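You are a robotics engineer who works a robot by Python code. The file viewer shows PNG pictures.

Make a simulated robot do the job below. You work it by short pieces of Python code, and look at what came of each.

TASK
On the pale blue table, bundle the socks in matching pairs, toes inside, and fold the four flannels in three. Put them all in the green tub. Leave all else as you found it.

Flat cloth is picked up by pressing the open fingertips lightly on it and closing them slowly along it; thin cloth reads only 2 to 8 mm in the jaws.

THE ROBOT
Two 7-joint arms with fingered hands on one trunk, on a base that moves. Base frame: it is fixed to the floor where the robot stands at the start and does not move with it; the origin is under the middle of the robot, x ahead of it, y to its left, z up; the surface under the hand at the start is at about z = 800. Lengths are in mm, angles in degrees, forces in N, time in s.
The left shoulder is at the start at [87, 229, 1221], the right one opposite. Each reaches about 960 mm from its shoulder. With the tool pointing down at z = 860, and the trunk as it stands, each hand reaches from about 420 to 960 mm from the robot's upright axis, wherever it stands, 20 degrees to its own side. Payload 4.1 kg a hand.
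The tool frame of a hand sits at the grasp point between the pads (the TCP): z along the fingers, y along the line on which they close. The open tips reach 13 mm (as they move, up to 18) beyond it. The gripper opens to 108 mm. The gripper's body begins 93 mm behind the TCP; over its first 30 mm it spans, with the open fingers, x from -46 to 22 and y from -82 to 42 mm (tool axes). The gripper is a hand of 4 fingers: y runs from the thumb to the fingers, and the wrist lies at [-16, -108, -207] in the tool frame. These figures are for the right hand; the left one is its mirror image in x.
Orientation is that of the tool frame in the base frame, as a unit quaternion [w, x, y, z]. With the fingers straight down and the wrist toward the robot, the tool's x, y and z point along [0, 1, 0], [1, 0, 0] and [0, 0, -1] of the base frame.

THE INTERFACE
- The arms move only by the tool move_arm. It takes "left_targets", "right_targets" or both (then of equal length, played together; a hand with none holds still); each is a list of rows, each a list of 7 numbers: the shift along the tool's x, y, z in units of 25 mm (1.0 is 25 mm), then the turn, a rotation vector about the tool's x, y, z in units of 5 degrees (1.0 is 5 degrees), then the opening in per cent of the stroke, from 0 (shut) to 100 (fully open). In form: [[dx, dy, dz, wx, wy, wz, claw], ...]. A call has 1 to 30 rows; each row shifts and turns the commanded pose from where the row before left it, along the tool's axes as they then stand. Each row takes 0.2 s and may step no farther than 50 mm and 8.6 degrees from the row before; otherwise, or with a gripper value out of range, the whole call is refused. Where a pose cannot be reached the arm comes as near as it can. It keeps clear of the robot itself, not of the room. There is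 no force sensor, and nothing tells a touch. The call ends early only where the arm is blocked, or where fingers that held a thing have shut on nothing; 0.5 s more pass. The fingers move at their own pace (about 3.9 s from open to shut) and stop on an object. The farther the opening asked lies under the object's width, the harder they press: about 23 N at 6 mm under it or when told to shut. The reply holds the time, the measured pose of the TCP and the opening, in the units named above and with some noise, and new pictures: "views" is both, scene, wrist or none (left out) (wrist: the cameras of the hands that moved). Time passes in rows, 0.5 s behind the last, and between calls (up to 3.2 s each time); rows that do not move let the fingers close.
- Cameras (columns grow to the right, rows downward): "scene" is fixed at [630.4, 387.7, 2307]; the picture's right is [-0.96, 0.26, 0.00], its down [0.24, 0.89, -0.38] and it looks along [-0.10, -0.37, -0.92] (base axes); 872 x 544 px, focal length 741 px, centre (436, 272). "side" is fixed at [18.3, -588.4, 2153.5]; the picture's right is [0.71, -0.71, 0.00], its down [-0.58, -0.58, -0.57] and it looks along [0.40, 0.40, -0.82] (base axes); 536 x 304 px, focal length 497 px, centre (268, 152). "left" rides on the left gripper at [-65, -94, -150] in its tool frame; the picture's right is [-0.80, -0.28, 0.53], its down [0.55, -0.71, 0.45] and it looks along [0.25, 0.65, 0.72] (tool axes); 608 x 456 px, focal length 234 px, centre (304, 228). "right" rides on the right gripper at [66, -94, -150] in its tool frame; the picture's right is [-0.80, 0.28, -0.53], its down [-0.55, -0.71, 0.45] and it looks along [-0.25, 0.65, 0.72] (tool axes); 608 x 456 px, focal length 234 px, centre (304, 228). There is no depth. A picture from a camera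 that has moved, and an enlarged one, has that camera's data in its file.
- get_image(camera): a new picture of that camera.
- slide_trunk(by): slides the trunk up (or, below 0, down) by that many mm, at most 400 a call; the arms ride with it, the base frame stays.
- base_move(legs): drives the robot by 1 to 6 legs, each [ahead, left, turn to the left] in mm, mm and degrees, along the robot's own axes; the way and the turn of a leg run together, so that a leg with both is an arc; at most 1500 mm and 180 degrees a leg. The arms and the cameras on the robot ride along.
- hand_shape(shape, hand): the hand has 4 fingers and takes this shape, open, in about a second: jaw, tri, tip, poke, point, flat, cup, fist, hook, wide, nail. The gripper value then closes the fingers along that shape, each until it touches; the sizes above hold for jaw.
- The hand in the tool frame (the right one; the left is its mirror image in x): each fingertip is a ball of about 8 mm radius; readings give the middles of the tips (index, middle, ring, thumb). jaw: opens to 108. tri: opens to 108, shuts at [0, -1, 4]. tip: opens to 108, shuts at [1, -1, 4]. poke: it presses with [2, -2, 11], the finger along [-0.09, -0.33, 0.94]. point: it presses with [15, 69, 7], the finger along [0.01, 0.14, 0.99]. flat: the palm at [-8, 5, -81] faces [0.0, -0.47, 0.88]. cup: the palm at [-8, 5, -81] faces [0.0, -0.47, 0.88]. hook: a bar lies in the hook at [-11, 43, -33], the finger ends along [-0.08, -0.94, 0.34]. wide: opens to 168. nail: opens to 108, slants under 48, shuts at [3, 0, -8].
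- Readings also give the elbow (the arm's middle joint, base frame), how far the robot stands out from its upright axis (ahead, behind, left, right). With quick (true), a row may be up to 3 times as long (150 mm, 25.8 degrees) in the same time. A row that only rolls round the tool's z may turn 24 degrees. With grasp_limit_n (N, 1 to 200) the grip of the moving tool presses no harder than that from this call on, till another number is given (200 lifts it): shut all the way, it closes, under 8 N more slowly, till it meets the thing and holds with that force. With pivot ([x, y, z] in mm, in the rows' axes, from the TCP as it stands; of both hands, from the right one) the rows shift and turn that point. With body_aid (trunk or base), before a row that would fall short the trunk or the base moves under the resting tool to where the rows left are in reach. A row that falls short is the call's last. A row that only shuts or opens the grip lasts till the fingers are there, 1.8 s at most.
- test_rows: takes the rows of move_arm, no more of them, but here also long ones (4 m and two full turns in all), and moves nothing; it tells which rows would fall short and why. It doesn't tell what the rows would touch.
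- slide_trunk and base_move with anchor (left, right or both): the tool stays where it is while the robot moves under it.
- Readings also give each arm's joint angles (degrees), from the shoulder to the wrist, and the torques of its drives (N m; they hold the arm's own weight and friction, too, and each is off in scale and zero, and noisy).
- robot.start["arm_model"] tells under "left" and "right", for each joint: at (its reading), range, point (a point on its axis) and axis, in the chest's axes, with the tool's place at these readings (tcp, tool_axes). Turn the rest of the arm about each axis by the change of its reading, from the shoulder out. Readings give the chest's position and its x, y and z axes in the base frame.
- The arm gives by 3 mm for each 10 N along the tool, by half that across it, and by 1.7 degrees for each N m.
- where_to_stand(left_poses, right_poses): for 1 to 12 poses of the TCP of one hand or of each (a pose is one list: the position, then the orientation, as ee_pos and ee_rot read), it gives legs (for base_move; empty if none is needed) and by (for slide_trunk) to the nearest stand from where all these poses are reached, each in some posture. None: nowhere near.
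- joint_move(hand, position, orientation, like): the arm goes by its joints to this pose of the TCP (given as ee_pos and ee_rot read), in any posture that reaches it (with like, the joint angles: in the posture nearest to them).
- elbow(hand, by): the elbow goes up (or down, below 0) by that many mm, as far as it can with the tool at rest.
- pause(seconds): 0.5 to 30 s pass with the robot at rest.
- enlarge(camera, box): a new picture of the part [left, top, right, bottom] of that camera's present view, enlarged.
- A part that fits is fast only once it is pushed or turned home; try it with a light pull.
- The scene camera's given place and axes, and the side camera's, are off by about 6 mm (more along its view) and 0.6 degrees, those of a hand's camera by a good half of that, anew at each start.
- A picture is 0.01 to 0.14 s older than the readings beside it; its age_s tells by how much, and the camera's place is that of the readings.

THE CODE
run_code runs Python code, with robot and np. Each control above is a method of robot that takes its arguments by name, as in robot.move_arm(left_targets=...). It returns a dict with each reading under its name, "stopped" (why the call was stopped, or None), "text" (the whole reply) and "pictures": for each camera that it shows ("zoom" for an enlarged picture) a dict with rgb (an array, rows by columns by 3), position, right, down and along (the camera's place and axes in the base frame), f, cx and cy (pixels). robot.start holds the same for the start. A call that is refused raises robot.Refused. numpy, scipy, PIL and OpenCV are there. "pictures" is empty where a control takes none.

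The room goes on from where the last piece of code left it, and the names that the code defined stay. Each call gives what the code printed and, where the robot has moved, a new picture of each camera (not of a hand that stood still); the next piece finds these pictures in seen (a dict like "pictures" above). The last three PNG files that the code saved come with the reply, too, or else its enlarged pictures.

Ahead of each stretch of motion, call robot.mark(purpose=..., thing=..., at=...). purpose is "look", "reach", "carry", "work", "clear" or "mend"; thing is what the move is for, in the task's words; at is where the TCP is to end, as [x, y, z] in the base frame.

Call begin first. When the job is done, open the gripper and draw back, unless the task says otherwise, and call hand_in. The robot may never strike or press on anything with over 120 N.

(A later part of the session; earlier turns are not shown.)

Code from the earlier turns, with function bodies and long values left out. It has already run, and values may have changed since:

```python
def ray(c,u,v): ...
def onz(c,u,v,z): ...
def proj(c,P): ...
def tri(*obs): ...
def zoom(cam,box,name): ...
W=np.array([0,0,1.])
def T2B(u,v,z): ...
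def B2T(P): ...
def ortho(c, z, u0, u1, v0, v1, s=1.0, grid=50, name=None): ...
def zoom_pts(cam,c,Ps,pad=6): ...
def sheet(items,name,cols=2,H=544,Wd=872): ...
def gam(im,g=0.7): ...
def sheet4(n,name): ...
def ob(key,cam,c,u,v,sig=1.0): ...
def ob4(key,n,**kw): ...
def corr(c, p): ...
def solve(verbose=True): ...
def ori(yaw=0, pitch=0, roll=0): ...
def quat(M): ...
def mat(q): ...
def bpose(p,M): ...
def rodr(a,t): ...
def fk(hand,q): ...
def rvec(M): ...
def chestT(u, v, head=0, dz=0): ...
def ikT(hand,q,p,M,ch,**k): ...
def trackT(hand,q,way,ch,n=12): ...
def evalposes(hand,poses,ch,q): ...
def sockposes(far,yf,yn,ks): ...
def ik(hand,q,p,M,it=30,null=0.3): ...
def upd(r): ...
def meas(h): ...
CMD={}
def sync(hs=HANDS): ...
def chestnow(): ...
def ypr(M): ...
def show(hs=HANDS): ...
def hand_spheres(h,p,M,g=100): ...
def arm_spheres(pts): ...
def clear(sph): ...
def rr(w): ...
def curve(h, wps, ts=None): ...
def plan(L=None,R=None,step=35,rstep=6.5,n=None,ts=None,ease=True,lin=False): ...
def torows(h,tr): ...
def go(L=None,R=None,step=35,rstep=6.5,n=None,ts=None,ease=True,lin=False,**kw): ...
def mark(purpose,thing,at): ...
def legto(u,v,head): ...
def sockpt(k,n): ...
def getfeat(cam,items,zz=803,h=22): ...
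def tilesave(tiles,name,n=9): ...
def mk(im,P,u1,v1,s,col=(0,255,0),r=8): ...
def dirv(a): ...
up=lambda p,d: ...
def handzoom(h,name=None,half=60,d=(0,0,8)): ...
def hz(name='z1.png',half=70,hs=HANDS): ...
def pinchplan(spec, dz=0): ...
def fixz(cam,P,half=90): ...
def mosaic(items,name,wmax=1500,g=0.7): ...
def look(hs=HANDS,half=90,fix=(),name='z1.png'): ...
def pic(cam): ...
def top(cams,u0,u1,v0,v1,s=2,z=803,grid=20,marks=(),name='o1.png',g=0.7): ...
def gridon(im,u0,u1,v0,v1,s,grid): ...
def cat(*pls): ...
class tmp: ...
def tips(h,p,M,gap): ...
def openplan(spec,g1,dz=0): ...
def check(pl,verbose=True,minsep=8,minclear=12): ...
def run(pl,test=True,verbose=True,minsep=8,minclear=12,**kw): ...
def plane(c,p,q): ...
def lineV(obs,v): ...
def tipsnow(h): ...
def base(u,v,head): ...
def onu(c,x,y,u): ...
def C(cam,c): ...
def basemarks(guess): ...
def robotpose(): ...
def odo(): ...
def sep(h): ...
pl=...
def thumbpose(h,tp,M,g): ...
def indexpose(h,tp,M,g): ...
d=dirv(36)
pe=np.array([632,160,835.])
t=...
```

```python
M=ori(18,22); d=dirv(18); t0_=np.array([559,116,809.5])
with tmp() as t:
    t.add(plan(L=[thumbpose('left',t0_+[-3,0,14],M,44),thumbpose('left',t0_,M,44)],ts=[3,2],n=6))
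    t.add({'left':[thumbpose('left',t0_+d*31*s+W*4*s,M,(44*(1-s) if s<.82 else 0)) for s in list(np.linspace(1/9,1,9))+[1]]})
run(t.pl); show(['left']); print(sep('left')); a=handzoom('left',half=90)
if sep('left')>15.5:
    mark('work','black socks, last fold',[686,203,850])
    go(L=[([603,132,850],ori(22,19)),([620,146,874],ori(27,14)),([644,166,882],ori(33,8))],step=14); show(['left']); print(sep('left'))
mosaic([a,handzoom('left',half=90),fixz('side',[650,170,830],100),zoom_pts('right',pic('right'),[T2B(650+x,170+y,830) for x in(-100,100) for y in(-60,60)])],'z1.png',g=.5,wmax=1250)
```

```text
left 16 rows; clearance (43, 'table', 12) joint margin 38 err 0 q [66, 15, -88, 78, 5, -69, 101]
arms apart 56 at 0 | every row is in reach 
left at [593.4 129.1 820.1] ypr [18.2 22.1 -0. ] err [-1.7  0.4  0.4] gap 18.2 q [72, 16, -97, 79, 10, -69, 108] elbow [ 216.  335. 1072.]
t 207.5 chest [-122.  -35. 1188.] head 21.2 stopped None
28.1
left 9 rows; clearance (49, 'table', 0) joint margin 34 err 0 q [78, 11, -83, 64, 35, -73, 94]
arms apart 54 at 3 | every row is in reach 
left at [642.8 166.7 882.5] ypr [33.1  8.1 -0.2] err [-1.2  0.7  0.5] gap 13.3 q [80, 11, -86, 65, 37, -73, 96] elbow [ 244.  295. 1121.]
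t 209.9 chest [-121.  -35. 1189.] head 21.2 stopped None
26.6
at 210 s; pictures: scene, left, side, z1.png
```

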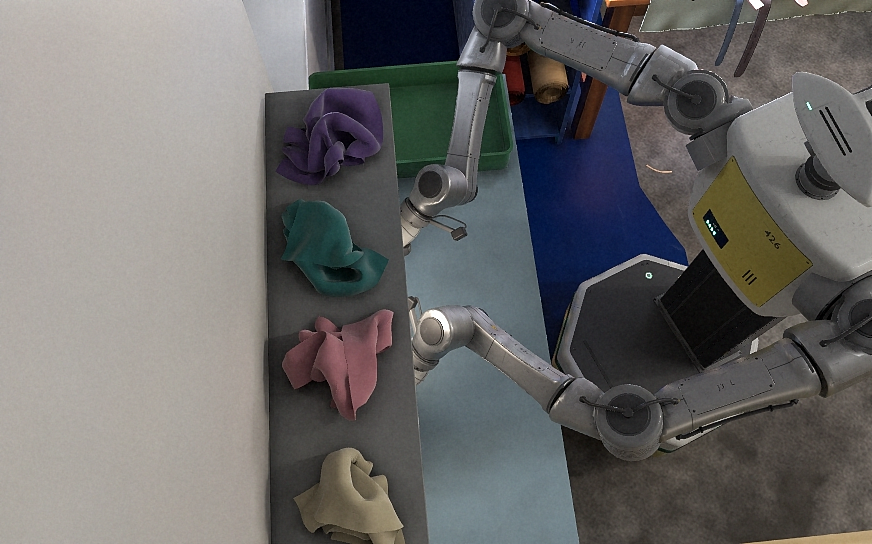

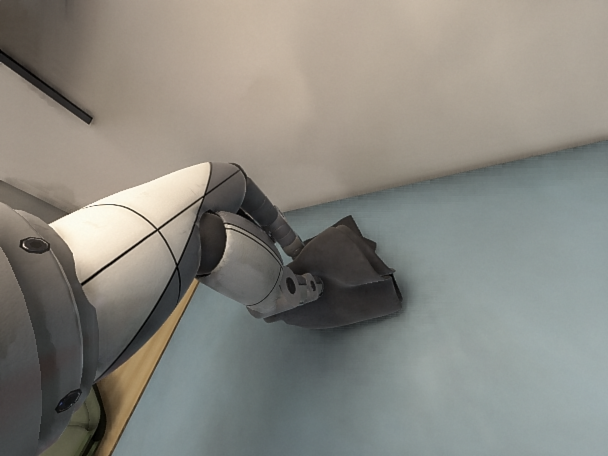

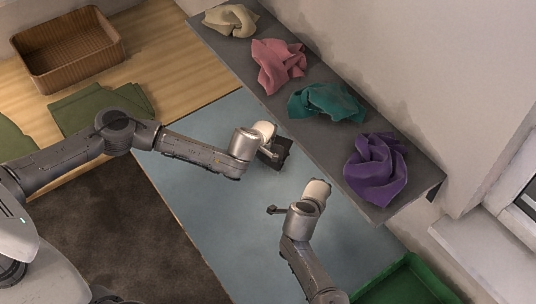

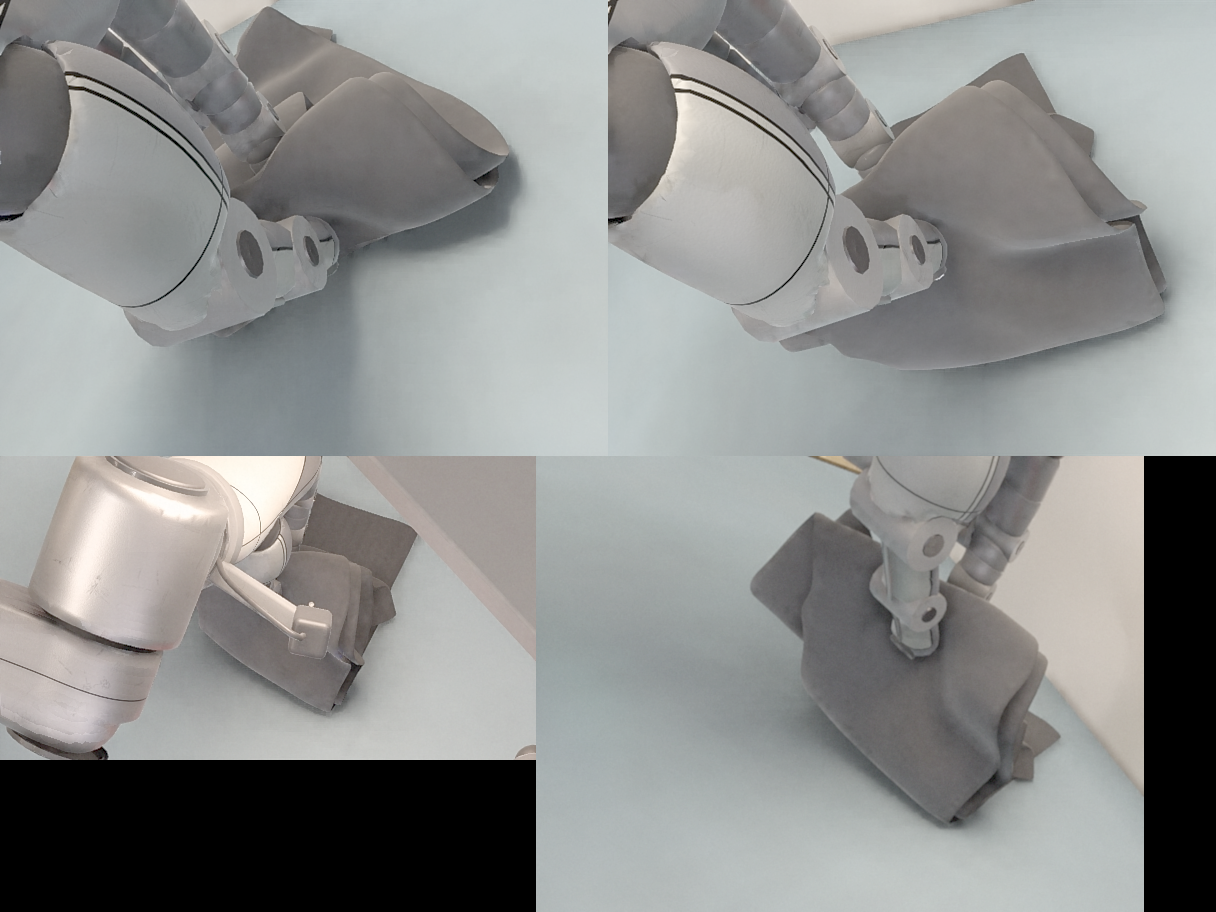

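```python
d=dirv(38); pe=np.array([683,200,848.])
with tmp() as t:
    t.add(plan(L=[([666,185,872],ori(36,3)),(pe,ori(38,-1))],step=12))
    t.add(plan(L=[(pe+d*14+W*1,ori(38,1),32)],n=6,ease=False))
run(t.pl); show(['left'])
mark('reach','black sock bundle',[680,195,812])
pl=plan(L=[(pe+d*8+W*35,ori(36,8),42),([600,270,915],ori(15,10),42),([430,330,930],ori(-15,5),42)],
        R=[([630,-75,905],ori(30,15)),([635,-60,908],ori(30,15),70),([655,110,912],ori(32,14),100)],step=35)
run(pl); show()
top(['right','side','left'],560,790,70,300,s=2.2,z=815,g=.5)
mosaic([fixz('side',[680,190,830],100),zoom_pts('right',pic('right'),[T2B(680+x,195+y,830) for x in(-80,80) for y in(-70,70)]),zoom_pts('left',pic('left'),[T2B(680+x,195+y,830) for x in(-80,80) for y in(-70,70)])],'z1.png',g=.5,wmax=1800)
```

```text
left 13 rows; clearance (51, 'shelf', 2) joint margin 10 err 10 q [91, -1, -122, 33, 87, -49, 86]
arms apart 81 at 0 | left hand would fall short: row 12 (row 12: the arm is stretched; short by 4.0 mm and 0.0 degrees; the last pose is in reach with the trunk moved by -50.0 mm; with body_aid the robot looks for a place from which the rows are in reach) 
Traceback (most recent call last):
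  File "code82", line 6, in <module>
    run(t.pl); show(['left'])
    ~~~^^^^^^
  File "code52", line 22, in run
    if test and not check(pl,verbose,minsep,minclear): raise RuntimeError('plan not safe; nothing moved')
                                                       ^^^^^^^^^^^^^^^^^^^^^^^^^^^^^^^^^^^^^^^^^^^^^^^^^^
RuntimeError: plan not safe; nothing moved
at 210 s; pictures: scene, side
```

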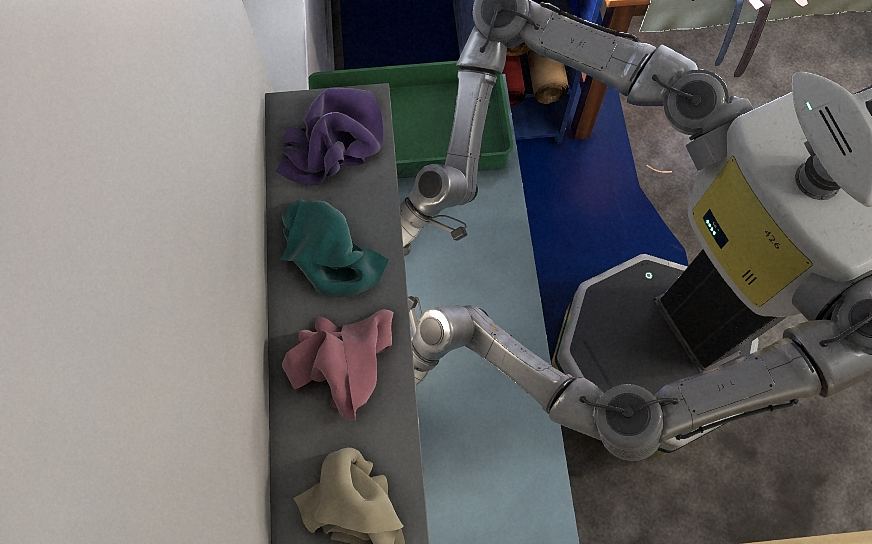

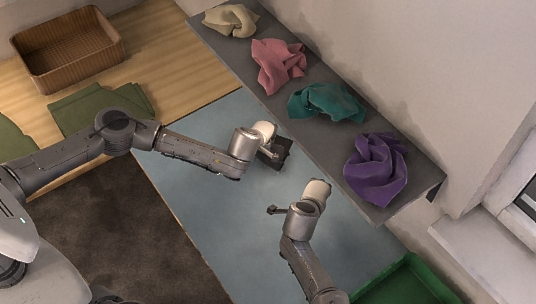

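```python
d=dirv(38); pe=np.array([683,200,848.]); mark('work','black socks, last fold',pe)
with tmp() as t:
    t.add(plan(L=[([666,185,872],ori(36,5)),(pe,ori(38,4))],step=12))
    t.add(plan(L=[(pe+d*14+W*3,ori(38,7),32)],n=6,ease=False))
run(t.pl); show(['left'])
mark('reach','black sock bundle',[680,195,812])
pl=plan(L=[(pe+d*8+W*38,ori(36,10),42),([600,270,915],ori(15,10),42),([430,330,930],ori(-15,5),42)],
        R=[([630,-75,905],ori(30,15)),([635,-60,908],ori(30,15),70),([655,110,912],ori(32,14),100)],step=35)
run(pl); show()
top(['right','side','left'],560,790,70,300,s=2.2,z=815,g=.5)
mosaic([fixz('side',[680,190,830],100),zoom_pts('right',pic('right'),[T2B(680+x,195+y,830) for x in(-80,80) for y in(-70,70)]),zoom_pts('left',pic('left'),[T2B(680+x,195+y,830) for x in(-80,80) for y in(-70,70)])],'z1.png',g=.5,wmax=1800)
```

```text
left 13 rows; clearance (56, 'shelf', 2) joint margin 21 err 0 q [80, -2, -87, 30, 45, -59, 84]
arms apart 81 at 0 | every row is in reach 
left at [692.7 209.7 851. ] ypr [38.   6.7  0.2] err [-1.4  1.1  0. ] gap 34.7 q [80, -2, -88, 30, 45, -59, 84] elbow [ 249.  208. 1102.]
t 213.5 chest [-121.  -36. 1189.] head 21.2 stopped None
left 11 rows; clearance (47, 'shelf', 2) joint margin 25 err 0 q [72, 65, -85, 118, 47, -40, 53]
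right 11 rows; clearance (48, 'shelf', 10) joint margin 32 err 0 q [71, 50, -86, 96, 27, -48, 81]
arms apart 103 at 0 | every row is in reach 
left at [427.9 329.7 930.4] ypr [-14.8   5.2   0. ] err [-2.1 -0.3  0.4] gap 43.2 q [76, 64, -91, 118, 44, -39, 58] elbow [  38.  557. 1216.]
right at [654.2 109.7 912.3] ypr [31.6 14.   0.1] err [-0.8 -0.3  0.3] gap 103.7 q [72, 51, -88, 97, 26, -46, 84] elbow [ 421. -309. 1162.]
t 216.3 chest [-121.  -33. 1189.] head 21.2 stopped None
at 216 s; pictures: scene, right, left, side, o1.png, z1.png
```

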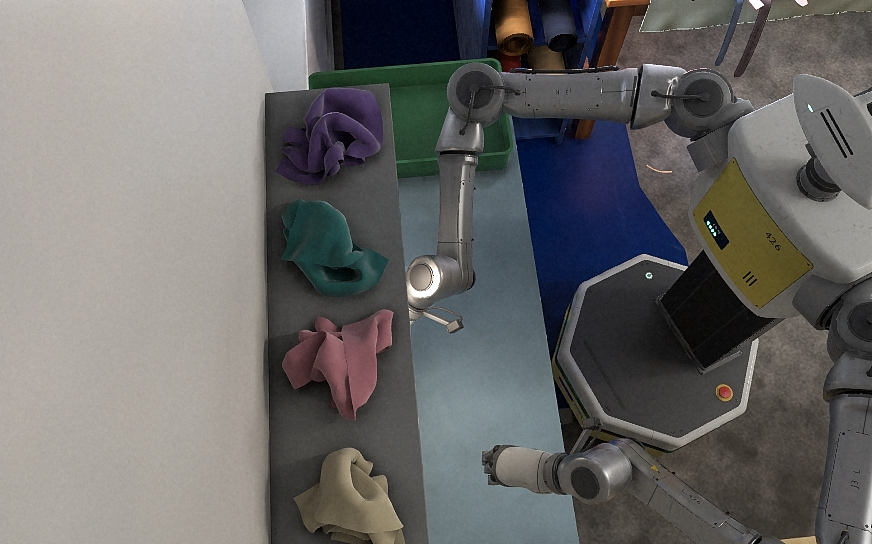

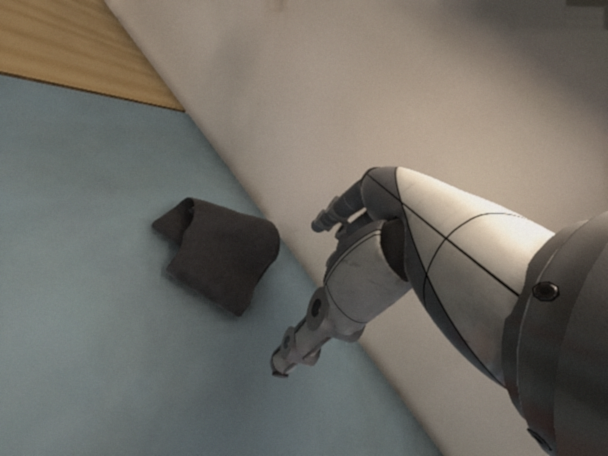

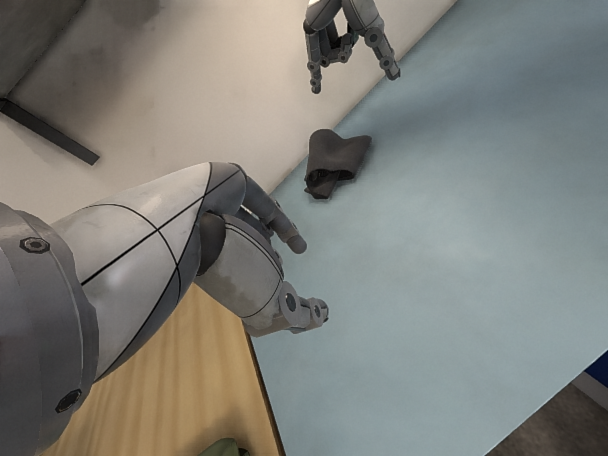

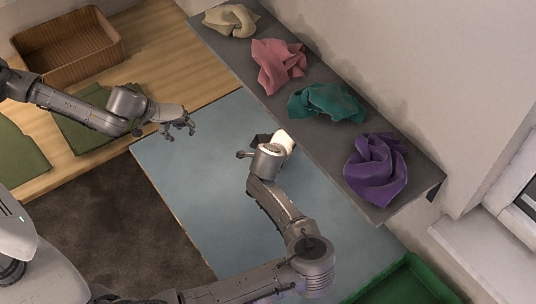

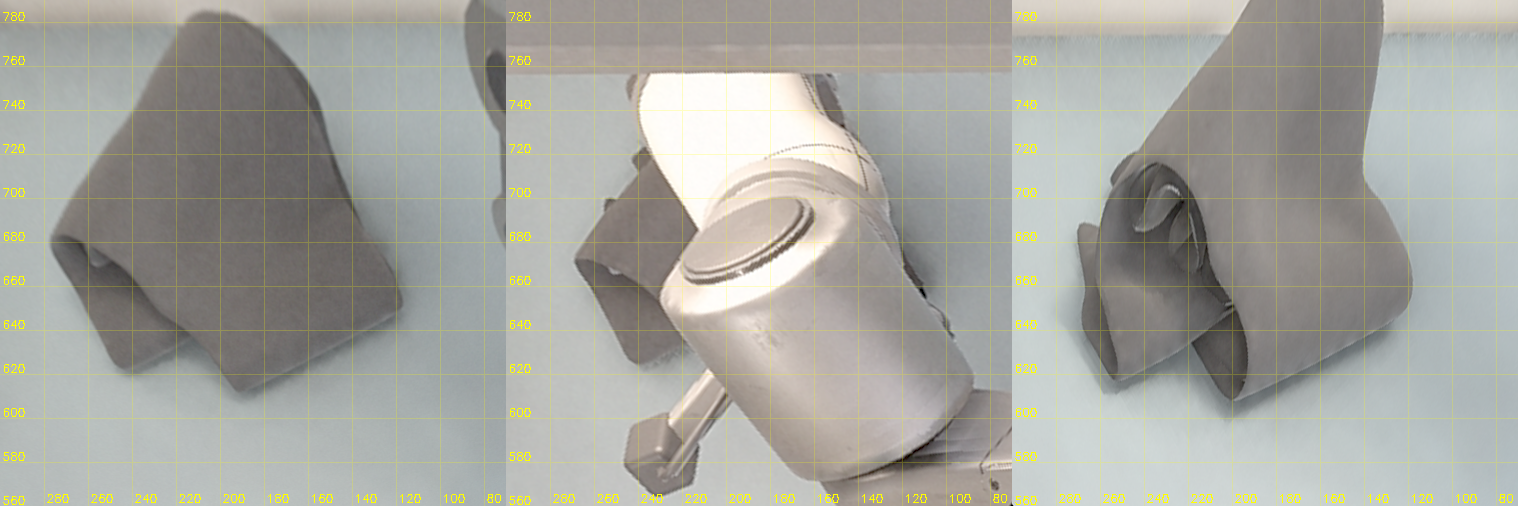

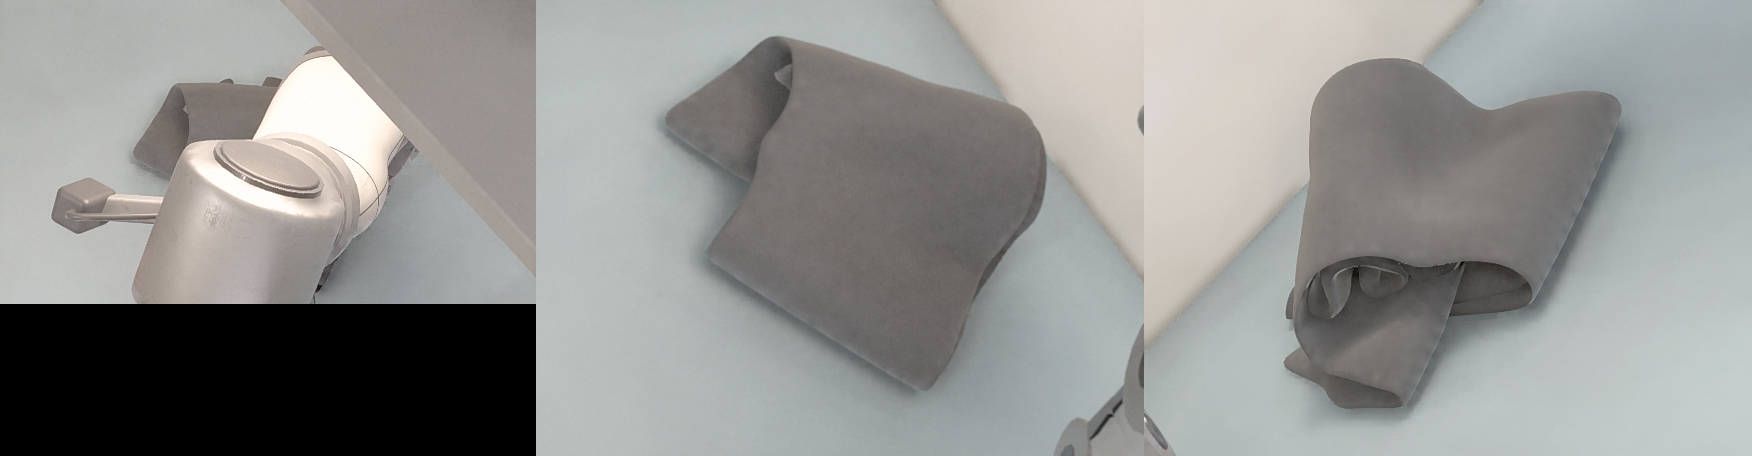

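```python
zs=C('side',fixz('side',[680,190,830],100)); zr=C('right',zoom_pts('right',pic('right'),[T2B(680+x,195+y,830) for x in(-80,80) for y in(-70,70)])); zl=C('left',zoom_pts('left',pic('left'),[T2B(680+x,195+y,830) for x in(-80,80) for y in(-70,70)]))
def T3(*o):
    p,e=tri(*o); return B2T(p).round(),e
print('piece near-left',T3((zr,667-536,118),(zl,1405-1144,404),(zs,133,156)))
print('outer near-left',T3((zr,707-536,258),(zl,1532-1144,300)))
print('outer near-right',T3((zr,928-536,390),(zl,1620-1144,103)))
print('heel left',T3((zr,778-536,38),(zl,1297-1144,300),(zs,177,86)))
print('heel right',T3((zr,1035-536,135),(zl,1350-1144,62)))
print('piece meets arch',T3((zr,752-536,180),(zl,1448-1144,318)))
print('toe tip',B2T(onz(zl,1285-1144,365,803)).round(),B2T(onz(zs,226,80,803)).round())
```

```text
piece near-left (array([629., 251., 805.]), [1.9, 0.7, 2.4])
outer near-left (array([616., 195., 807.]), [1.5, 1.5])
outer near-right (array([654., 118., 812.]), [0.9, 0.9])
heel left (array([659., 251., 846.]), [2.2, 2.8, 2.7])
heel right (array([717., 173., 868.]), [0.9, 0.9])
piece meets arch (array([642., 217., 808.]), [0.4, 0.4])
toe tip [704. 269. 803.] [702. 262. 803.]
at 216 s; pictures: 672_zoom.png, 674_zoom.png, 676_zoom.png
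```

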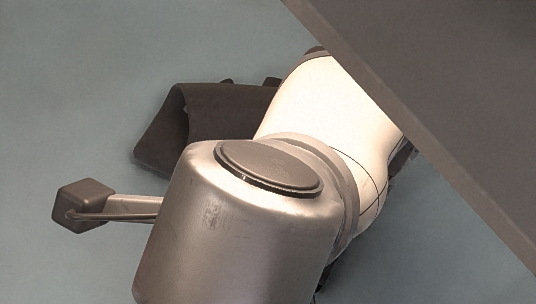

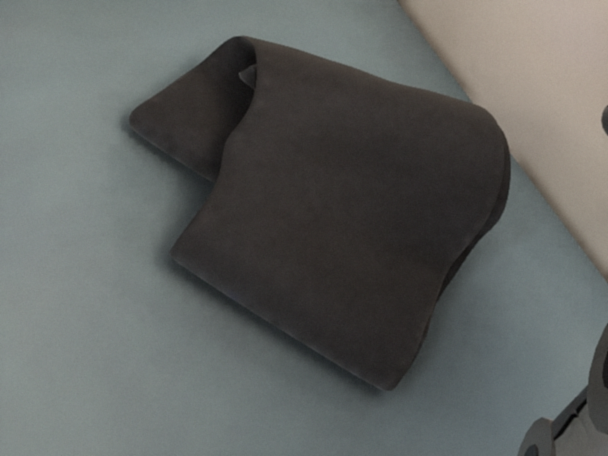

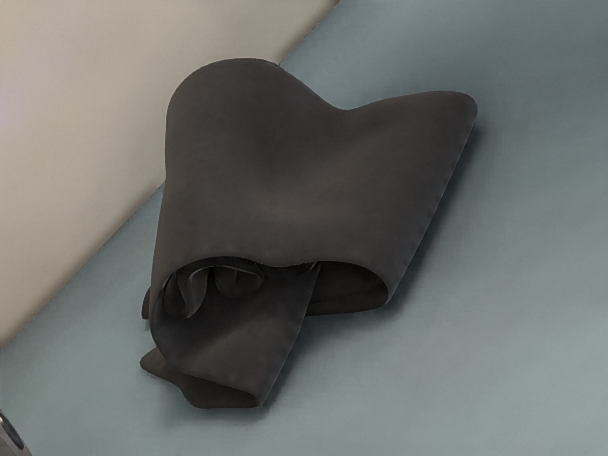

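```python
ML=ori(-60,20); pL=np.array([640,254,817.5]); gR=np.array([686,134,817.]); mark('work','black socks, toe',pL)
pl=plan(L=[([540,320,900],ori(-40,14),0),(pL+[-8,14,35],ML,0),(pL+[0,0,10],ML,0),(pL,ML,0)],
        R=[([670,118,885],ori(28,6),70),(up(gR,35),ori(24,0),42),(up(gR,10),ori(24,0),42),(gR,ori(24,0),42)],step=30,ts=[5,5,2,2],n=16)
run(pl); show(); a=handzoom('left',half=100)
go(L=[(pL+dirv(-45)*30+W*3,)],n=7); show(['left'])
mosaic([a,handzoom('left',half=100),handzoom('right',half=130,d=(40,0,0))],'z1.png',g=.5,wmax=1900)
```

```text
left 16 rows; clearance (42, 'table', 15) joint margin 7 err 30 q [75, 7, -21, 9, 93, -68, -88]
right 16 rows; clearance (38, 'shelf', 7) joint margin 49 err 0 q [72, 35, -88, 72, 47, -48, 70]
arms apart 79 at 13 | left hand would fall short: row 11, 12, 13, 15 (row 11: the arm is stretched; short by 8.0 mm and 2.0 degrees; the last pose is in reach with the trunk moved by -100.0 mm; with body_aid the robot looks for a place from which the rows are in reach) 
Traceback (most recent call last):
  File "code85", line 5, in <module>
    run(pl); show(); a=handzoom('left',half=100)
    ~~~^^^^
  File "code52", line 22, in run
    if test and not check(pl,verbose,minsep,minclear): raise RuntimeError('plan not safe; nothing moved')
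                                                       ^^^^^^^^^^^^^^^^^^^^^^^^^^^^^^^^^^^^^^^^^^^^^^^^^^
RuntimeError: plan not safe; nothing moved
at 216 s; pictures: scene, side
```

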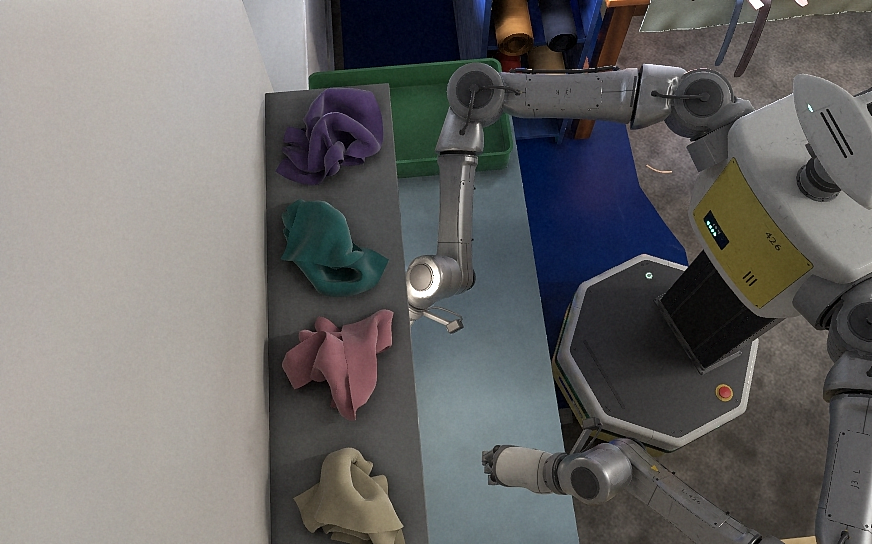

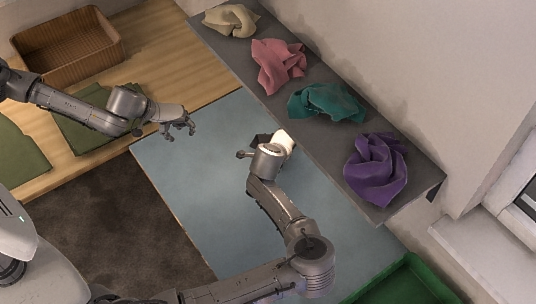

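```python
ML=ori(-32,24); pL=np.array([637,252,817.5])
pl=plan(L=[([540,310,900],ori(-25,16),0),(pL+[-18,14,35],ML,0),(pL+[-4,2,10],ML,0),(pL,ML,0)],
        R=[([670,118,885],ori(28,6),70),(up(gR,35),ori(24,0),42),(up(gR,10),ori(24,0),42),(gR,ori(24,0),42)],step=30,ts=[5,5,2,2],n=16)
run(pl); show(); a=handzoom('left',half=100)
go(L=[(pL+dirv(-50)*30+W*3,)],n=7); show(['left'])
mosaic([a,handzoom('left',half=100),handzoom('right',half=130,d=(40,0,0))],'z1.png',g=.5,wmax=1900)
```

```text
left 16 rows; clearance (40, 'table', 15) joint margin 28 err 0 q [75, 30, -104, 63, 59, 8, 35]
right 16 rows; clearance (38, 'shelf', 7) joint margin 49 err 0 q [72, 35, -88, 72, 47, -48, 70]
arms apart 69 at 15 | every row is in reach 
left at [635.1 253.8 817.6] ypr [-31.8  23.8  -0.1] err [-1.9  1.8  0.1] gap 0.0 q [74, 30, -101, 64, 55, 5, 36] elbow [ 185.  421. 1114.]
right at [686.  133.5 817.3] ypr [23.8  0.   0. ] err [-0.  -0.5  0.3] gap 46.9 q [75, 36, -94, 73, 49, -44, 75] elbow [ 426. -212. 1136.]
t 220.7 chest [-121.  -33. 1189.] head 21.2 stopped None
left 7 rows; clearance (40, 'table', 0) joint margin 40 err 0 q [77, 25, -107, 58, 57, 9, 40]
arms apart 52 at 6 | every row is in reach 
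left at [655.  230.3 820.8] ypr [-31.8  23.8  -0.1] err [-1.3  1.2  0.3] gap 0.0 q [76, 26, -105, 59, 57, 7, 39] elbow [ 204.  393. 1118.]
t 222.8 chest [-120.  -33. 1189.] head 21.2 stopped None
at 223 s; pictures: scene, right, left, side, z1.png
```

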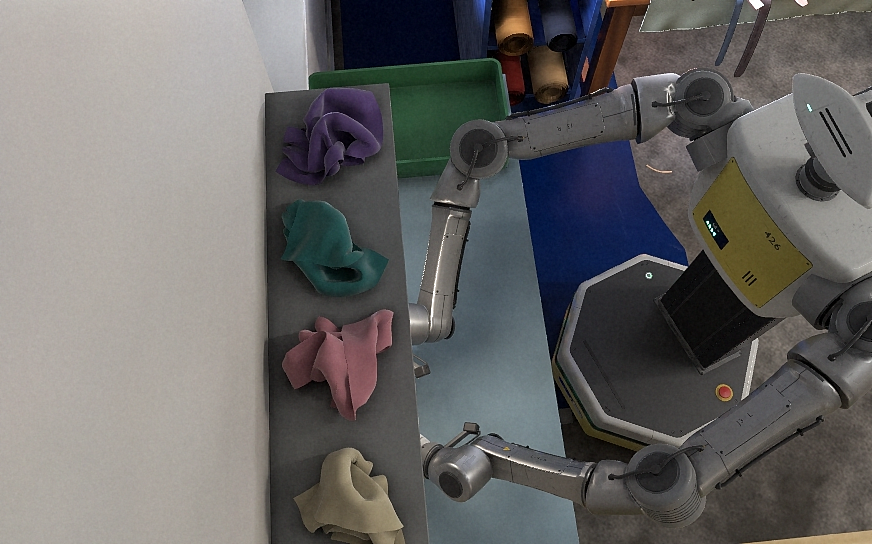

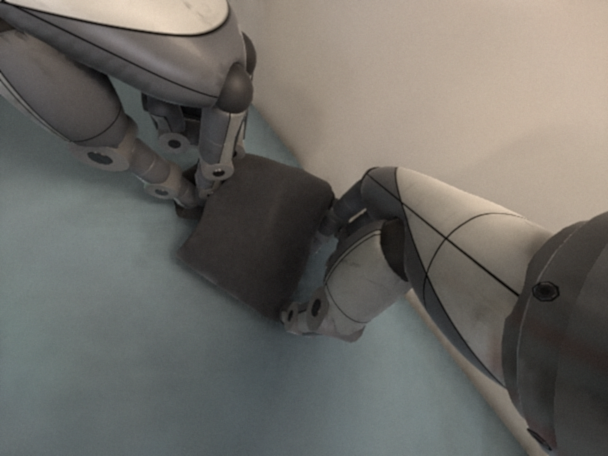

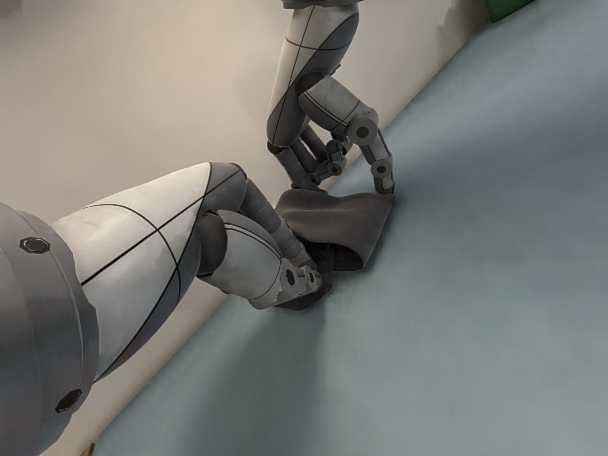

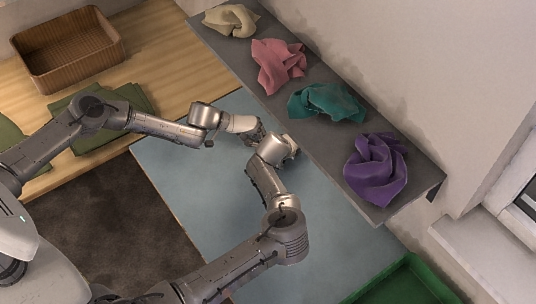

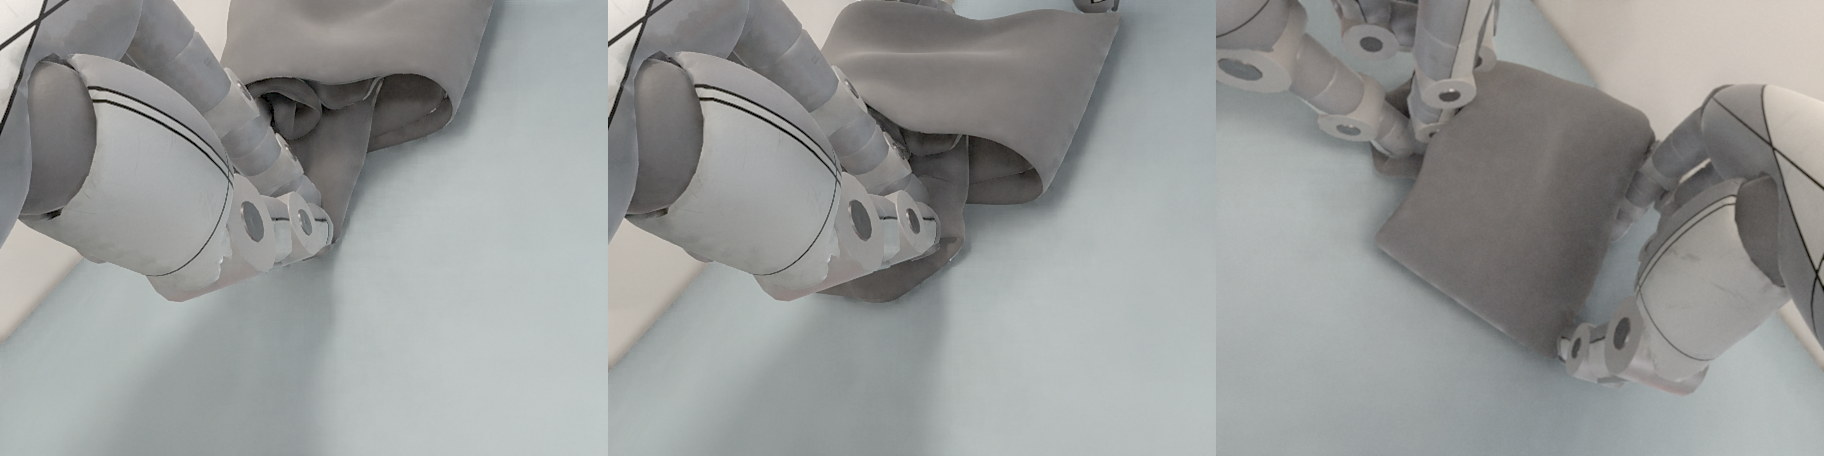

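```python
p=CMD['left'][0].copy(); mark('clear','black sock bundle',[520,330,920])
go(L=[(p+[-8,8,25],),([590,290,880],ori(-28,16),42),([520,340,915],ori(-22,10),42)],R=[(up(gR,25)+[0,-5,0],),([680,135,885],ori(28,6),70),([672,150,905],ori(32,10),100)],step=25); show()
top(['right','left'],580,790,70,300,s=2.2,z=806,g=.5)
zr=C('right',zoom_pts('right',pic('right'),[T2B(680+x,195+y,830) for x in(-80,80) for y in(-70,70)])); zl=C('left',zoom_pts('left',pic('left'),[T2B(680+x,195+y,830) for x in(-70,70) for y in(-70,70)]))
mosaic([zr,zl,fixz('side',[680,210,830],80)],'z1.png',g=.5,wmax=1800)
```

```text
left 10 rows; clearance (53, 'table', 0) joint margin 41 err 0 q [82, 56, -100, 98, 55, -19, 45]
right 10 rows; clearance (31, 'shelf', 6) joint margin 53 err 0 q [75, 43, -87, 86, 37, -46, 75]
arms apart 55 at 0 | every row is in reach 
left at [517.9 340.7 915.7] ypr [-21.8  10.2   0.1] err [-2.1  0.7  0.7] gap 44.7 q [84, 56, -102, 99, 51, -19, 50] elbow [  96.  523. 1230.]
right at [672.1 149.5 905.1] ypr [32.   9.9  0. ] err [ 0.1 -0.5  0.1] gap 104.4 q [77, 44, -91, 87, 37, -44, 78] elbow [ 430. -256. 1170.]
t 225.6 chest [-121.  -33. 1187.] head 21.2 stopped None
at 226 s; pictures: scene, right, left, side, o1.png, z1.png
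```

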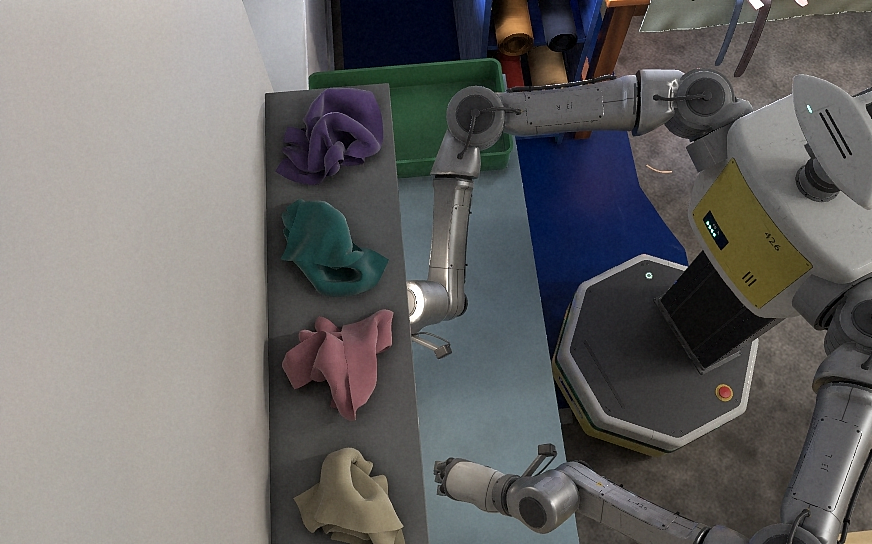

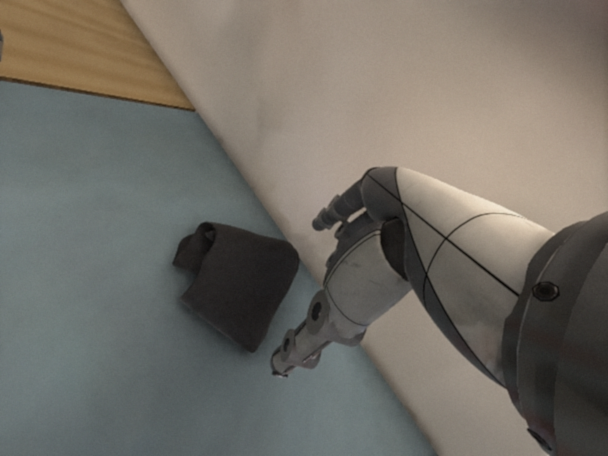

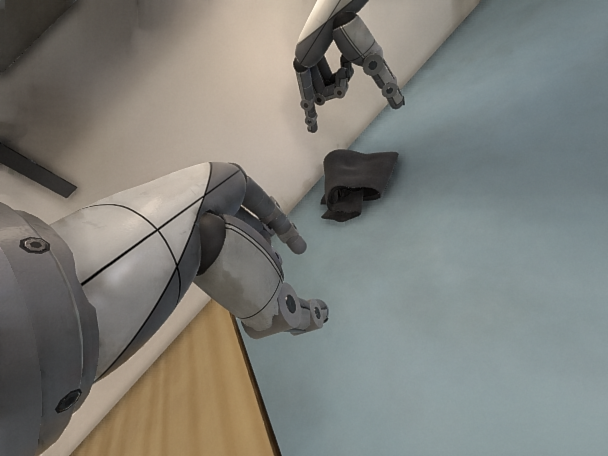

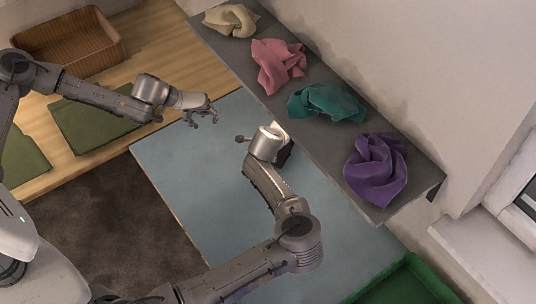

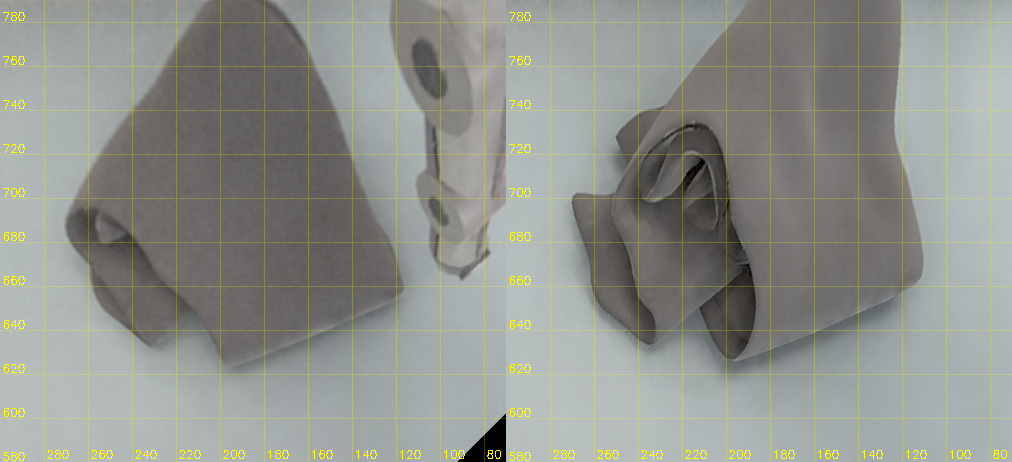

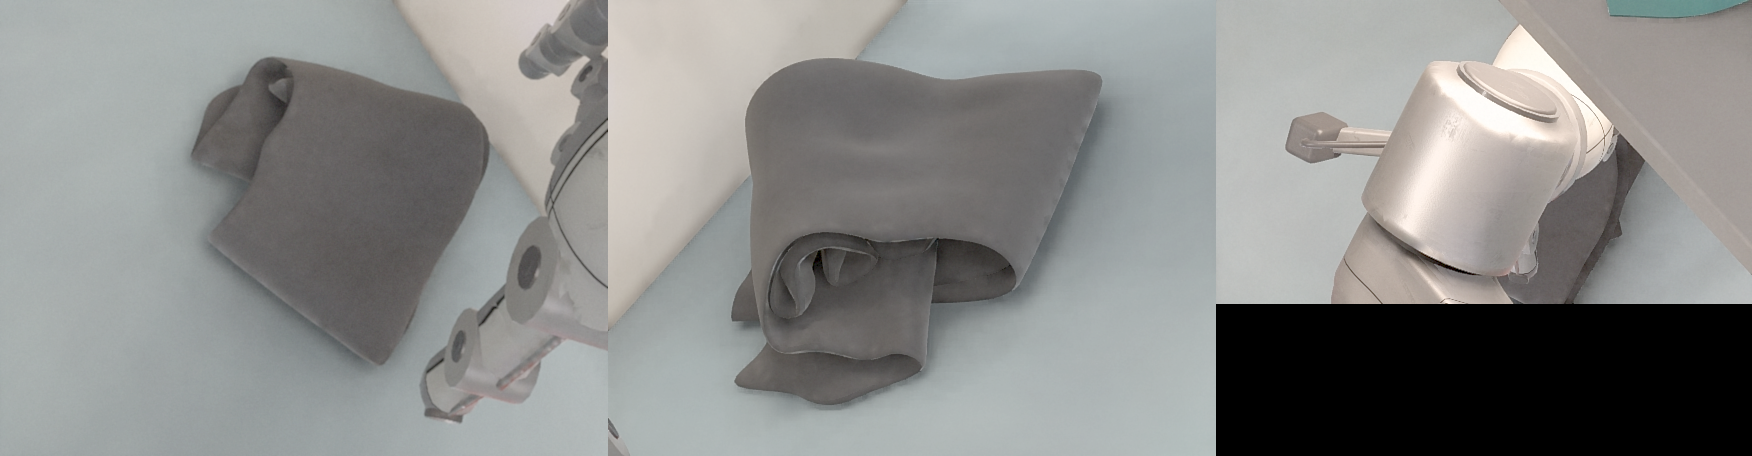

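```python
g=np.array([690,194,0.]); M=ori(27); mark('reach','black sock bundle',g+W*814)
r=upd(robot.hand_shape(shape='wide',hand='right')); CMD['right'][2]=100
go(R=[(g+[-3,-6,890],ori(28,5),84),(g+W*855,M,82),(g+W*812,M,82)],step=20); show(['right']); print(tipsnow('right').round()); a=handzoom('right',half=130)
gs=np.linspace(78,33,15); zs_=np.interp(gs,[33,55,62,70,78],[816,816,815.5,813,810.5])
run({'right':[(g+W*z+dirv(27)*(-6)*i/14,M,gg) for i,(z,gg) in enumerate(zip(zs_,gs))]+[(g+W*816.5+dirv(27)*-6,M,33),(g+W*817+dirv(27)*-6,M,33)]},verbose=False); show(['right']); print(tipsnow('right').round())
mosaic([a,handzoom('right',half=130),zoom_pts('left',pic('left'),[T2B(680+x,195+y,830) for x in(-80,80) for y in(-70,70)])],'z1.png',g=.5,wmax=1900)
```

```text
right 8 rows; clearance (24, 'shelf', 1) joint margin 48 err 0 q [76, 25, -92, 59, 54, -44, 65]
arms apart 73 at 6 | every row is in reach 
right at [690.3 193.9 813. ] ypr [26.9  0.1  0.2] err [ 0.3 -0.1  1. ] gap 138.9 q [77, 27, -96, 61, 55, -41, 68] elbow [ 416. -149. 1129.]
t 229.3 chest [-121.  -32. 1189.] head 21.2 stopped None
[[754. 236. 819.]
 [764. 219. 818.]
 [771. 205. 822.]
 [625. 151. 818.]]
right at [684.8 191.5 817.6] ypr [26.9  0.1  0.2] err [0.2 0.3 0.6] gap 54.7 q [77, 28, -95, 64, 54, -42, 69] elbow [ 418. -156. 1132.]
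t 233.6 chest [-121.  -32. 1189.] head 21.2 stopped None
[[711. 216. 814.]
 [720. 200. 814.]
 [729. 184. 817.]
 [654. 172. 815.]]
at 234 s; pictures: scene, right, side, z1.png
```

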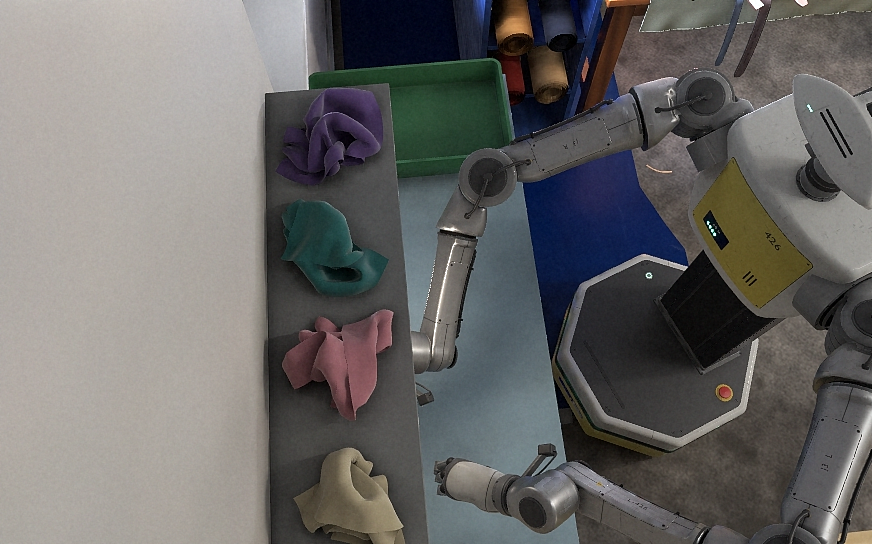

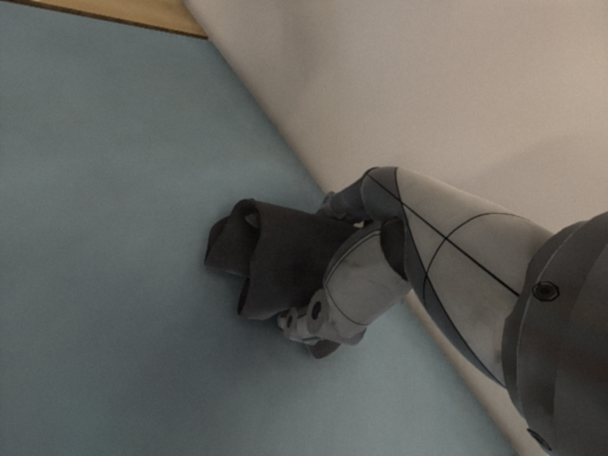

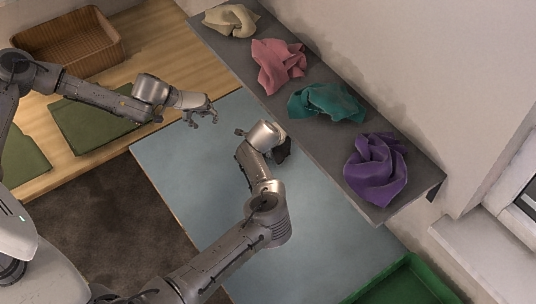

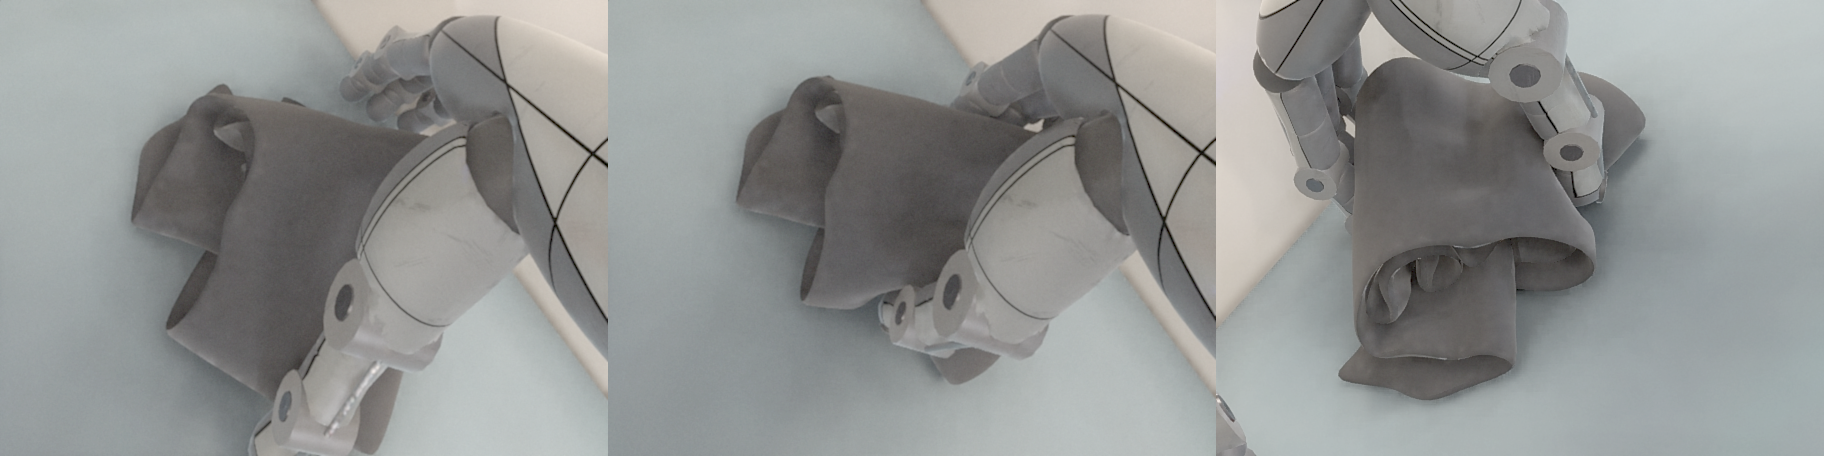

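```python
p=CMD['right'][0].copy(); sh=dirv(117)*8-dirv(27)*3
run({'right':[(p+sh*s-W*2*s,M,33-17*s) for s in np.linspace(1/6,1,6)]+[(p+sh-W*1.5,M,16)]},verbose=False); show(['right']); print(tipsnow('right').round())
mark('carry','black sock bundle',[680,-415,830]); p=CMD['right'][0].copy()
go(R=[(p+[-3,-2,30],ori(27,3)),(p+[-12,-10,65],ori(25,8))],step=16); show(['right'])
mosaic([handzoom('right',half=130),zoom_pts('left',pic('left'),[T2B(670+x,195+y,860) for x in(-90,90) for y in(-70,70)]),fixz('side',[670,190,860],100)],'z1.png',g=.5,wmax=1900)
```

```text
right at [679.1 197.3 816.9] ypr [26.9  0.1  0.2] err [0.8 0.2 1.4] gap 26.5 q [77, 28, -95, 64, 53, -43, 70] elbow [ 417. -154. 1131.]
t 235.5 chest [-121.  -32. 1189.] head 21.2 stopped None
[[692. 213. 813.]
 [702. 198. 814.]
 [706. 181. 817.]
 [666. 190. 816.]]
right 6 rows; clearance (47, 'table', 0) joint margin 50 err 0 q [77, 35, -90, 79, 38, -51, 82]
arms apart 69 at 0 | every row is in reach 
right at [666.7 186.3 881.7] ypr [25.2  8.1 -0.1] err [ 0.3 -0.8  1.2] gap 23.0 q [78, 36, -93, 80, 38, -50, 85] elbow [ 428. -203. 1159.]
t 237.2 chest [-121.  -32. 1189.] head 21.2 stopped None
at 237 s; pictures: scene, right, side, z1.png
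```

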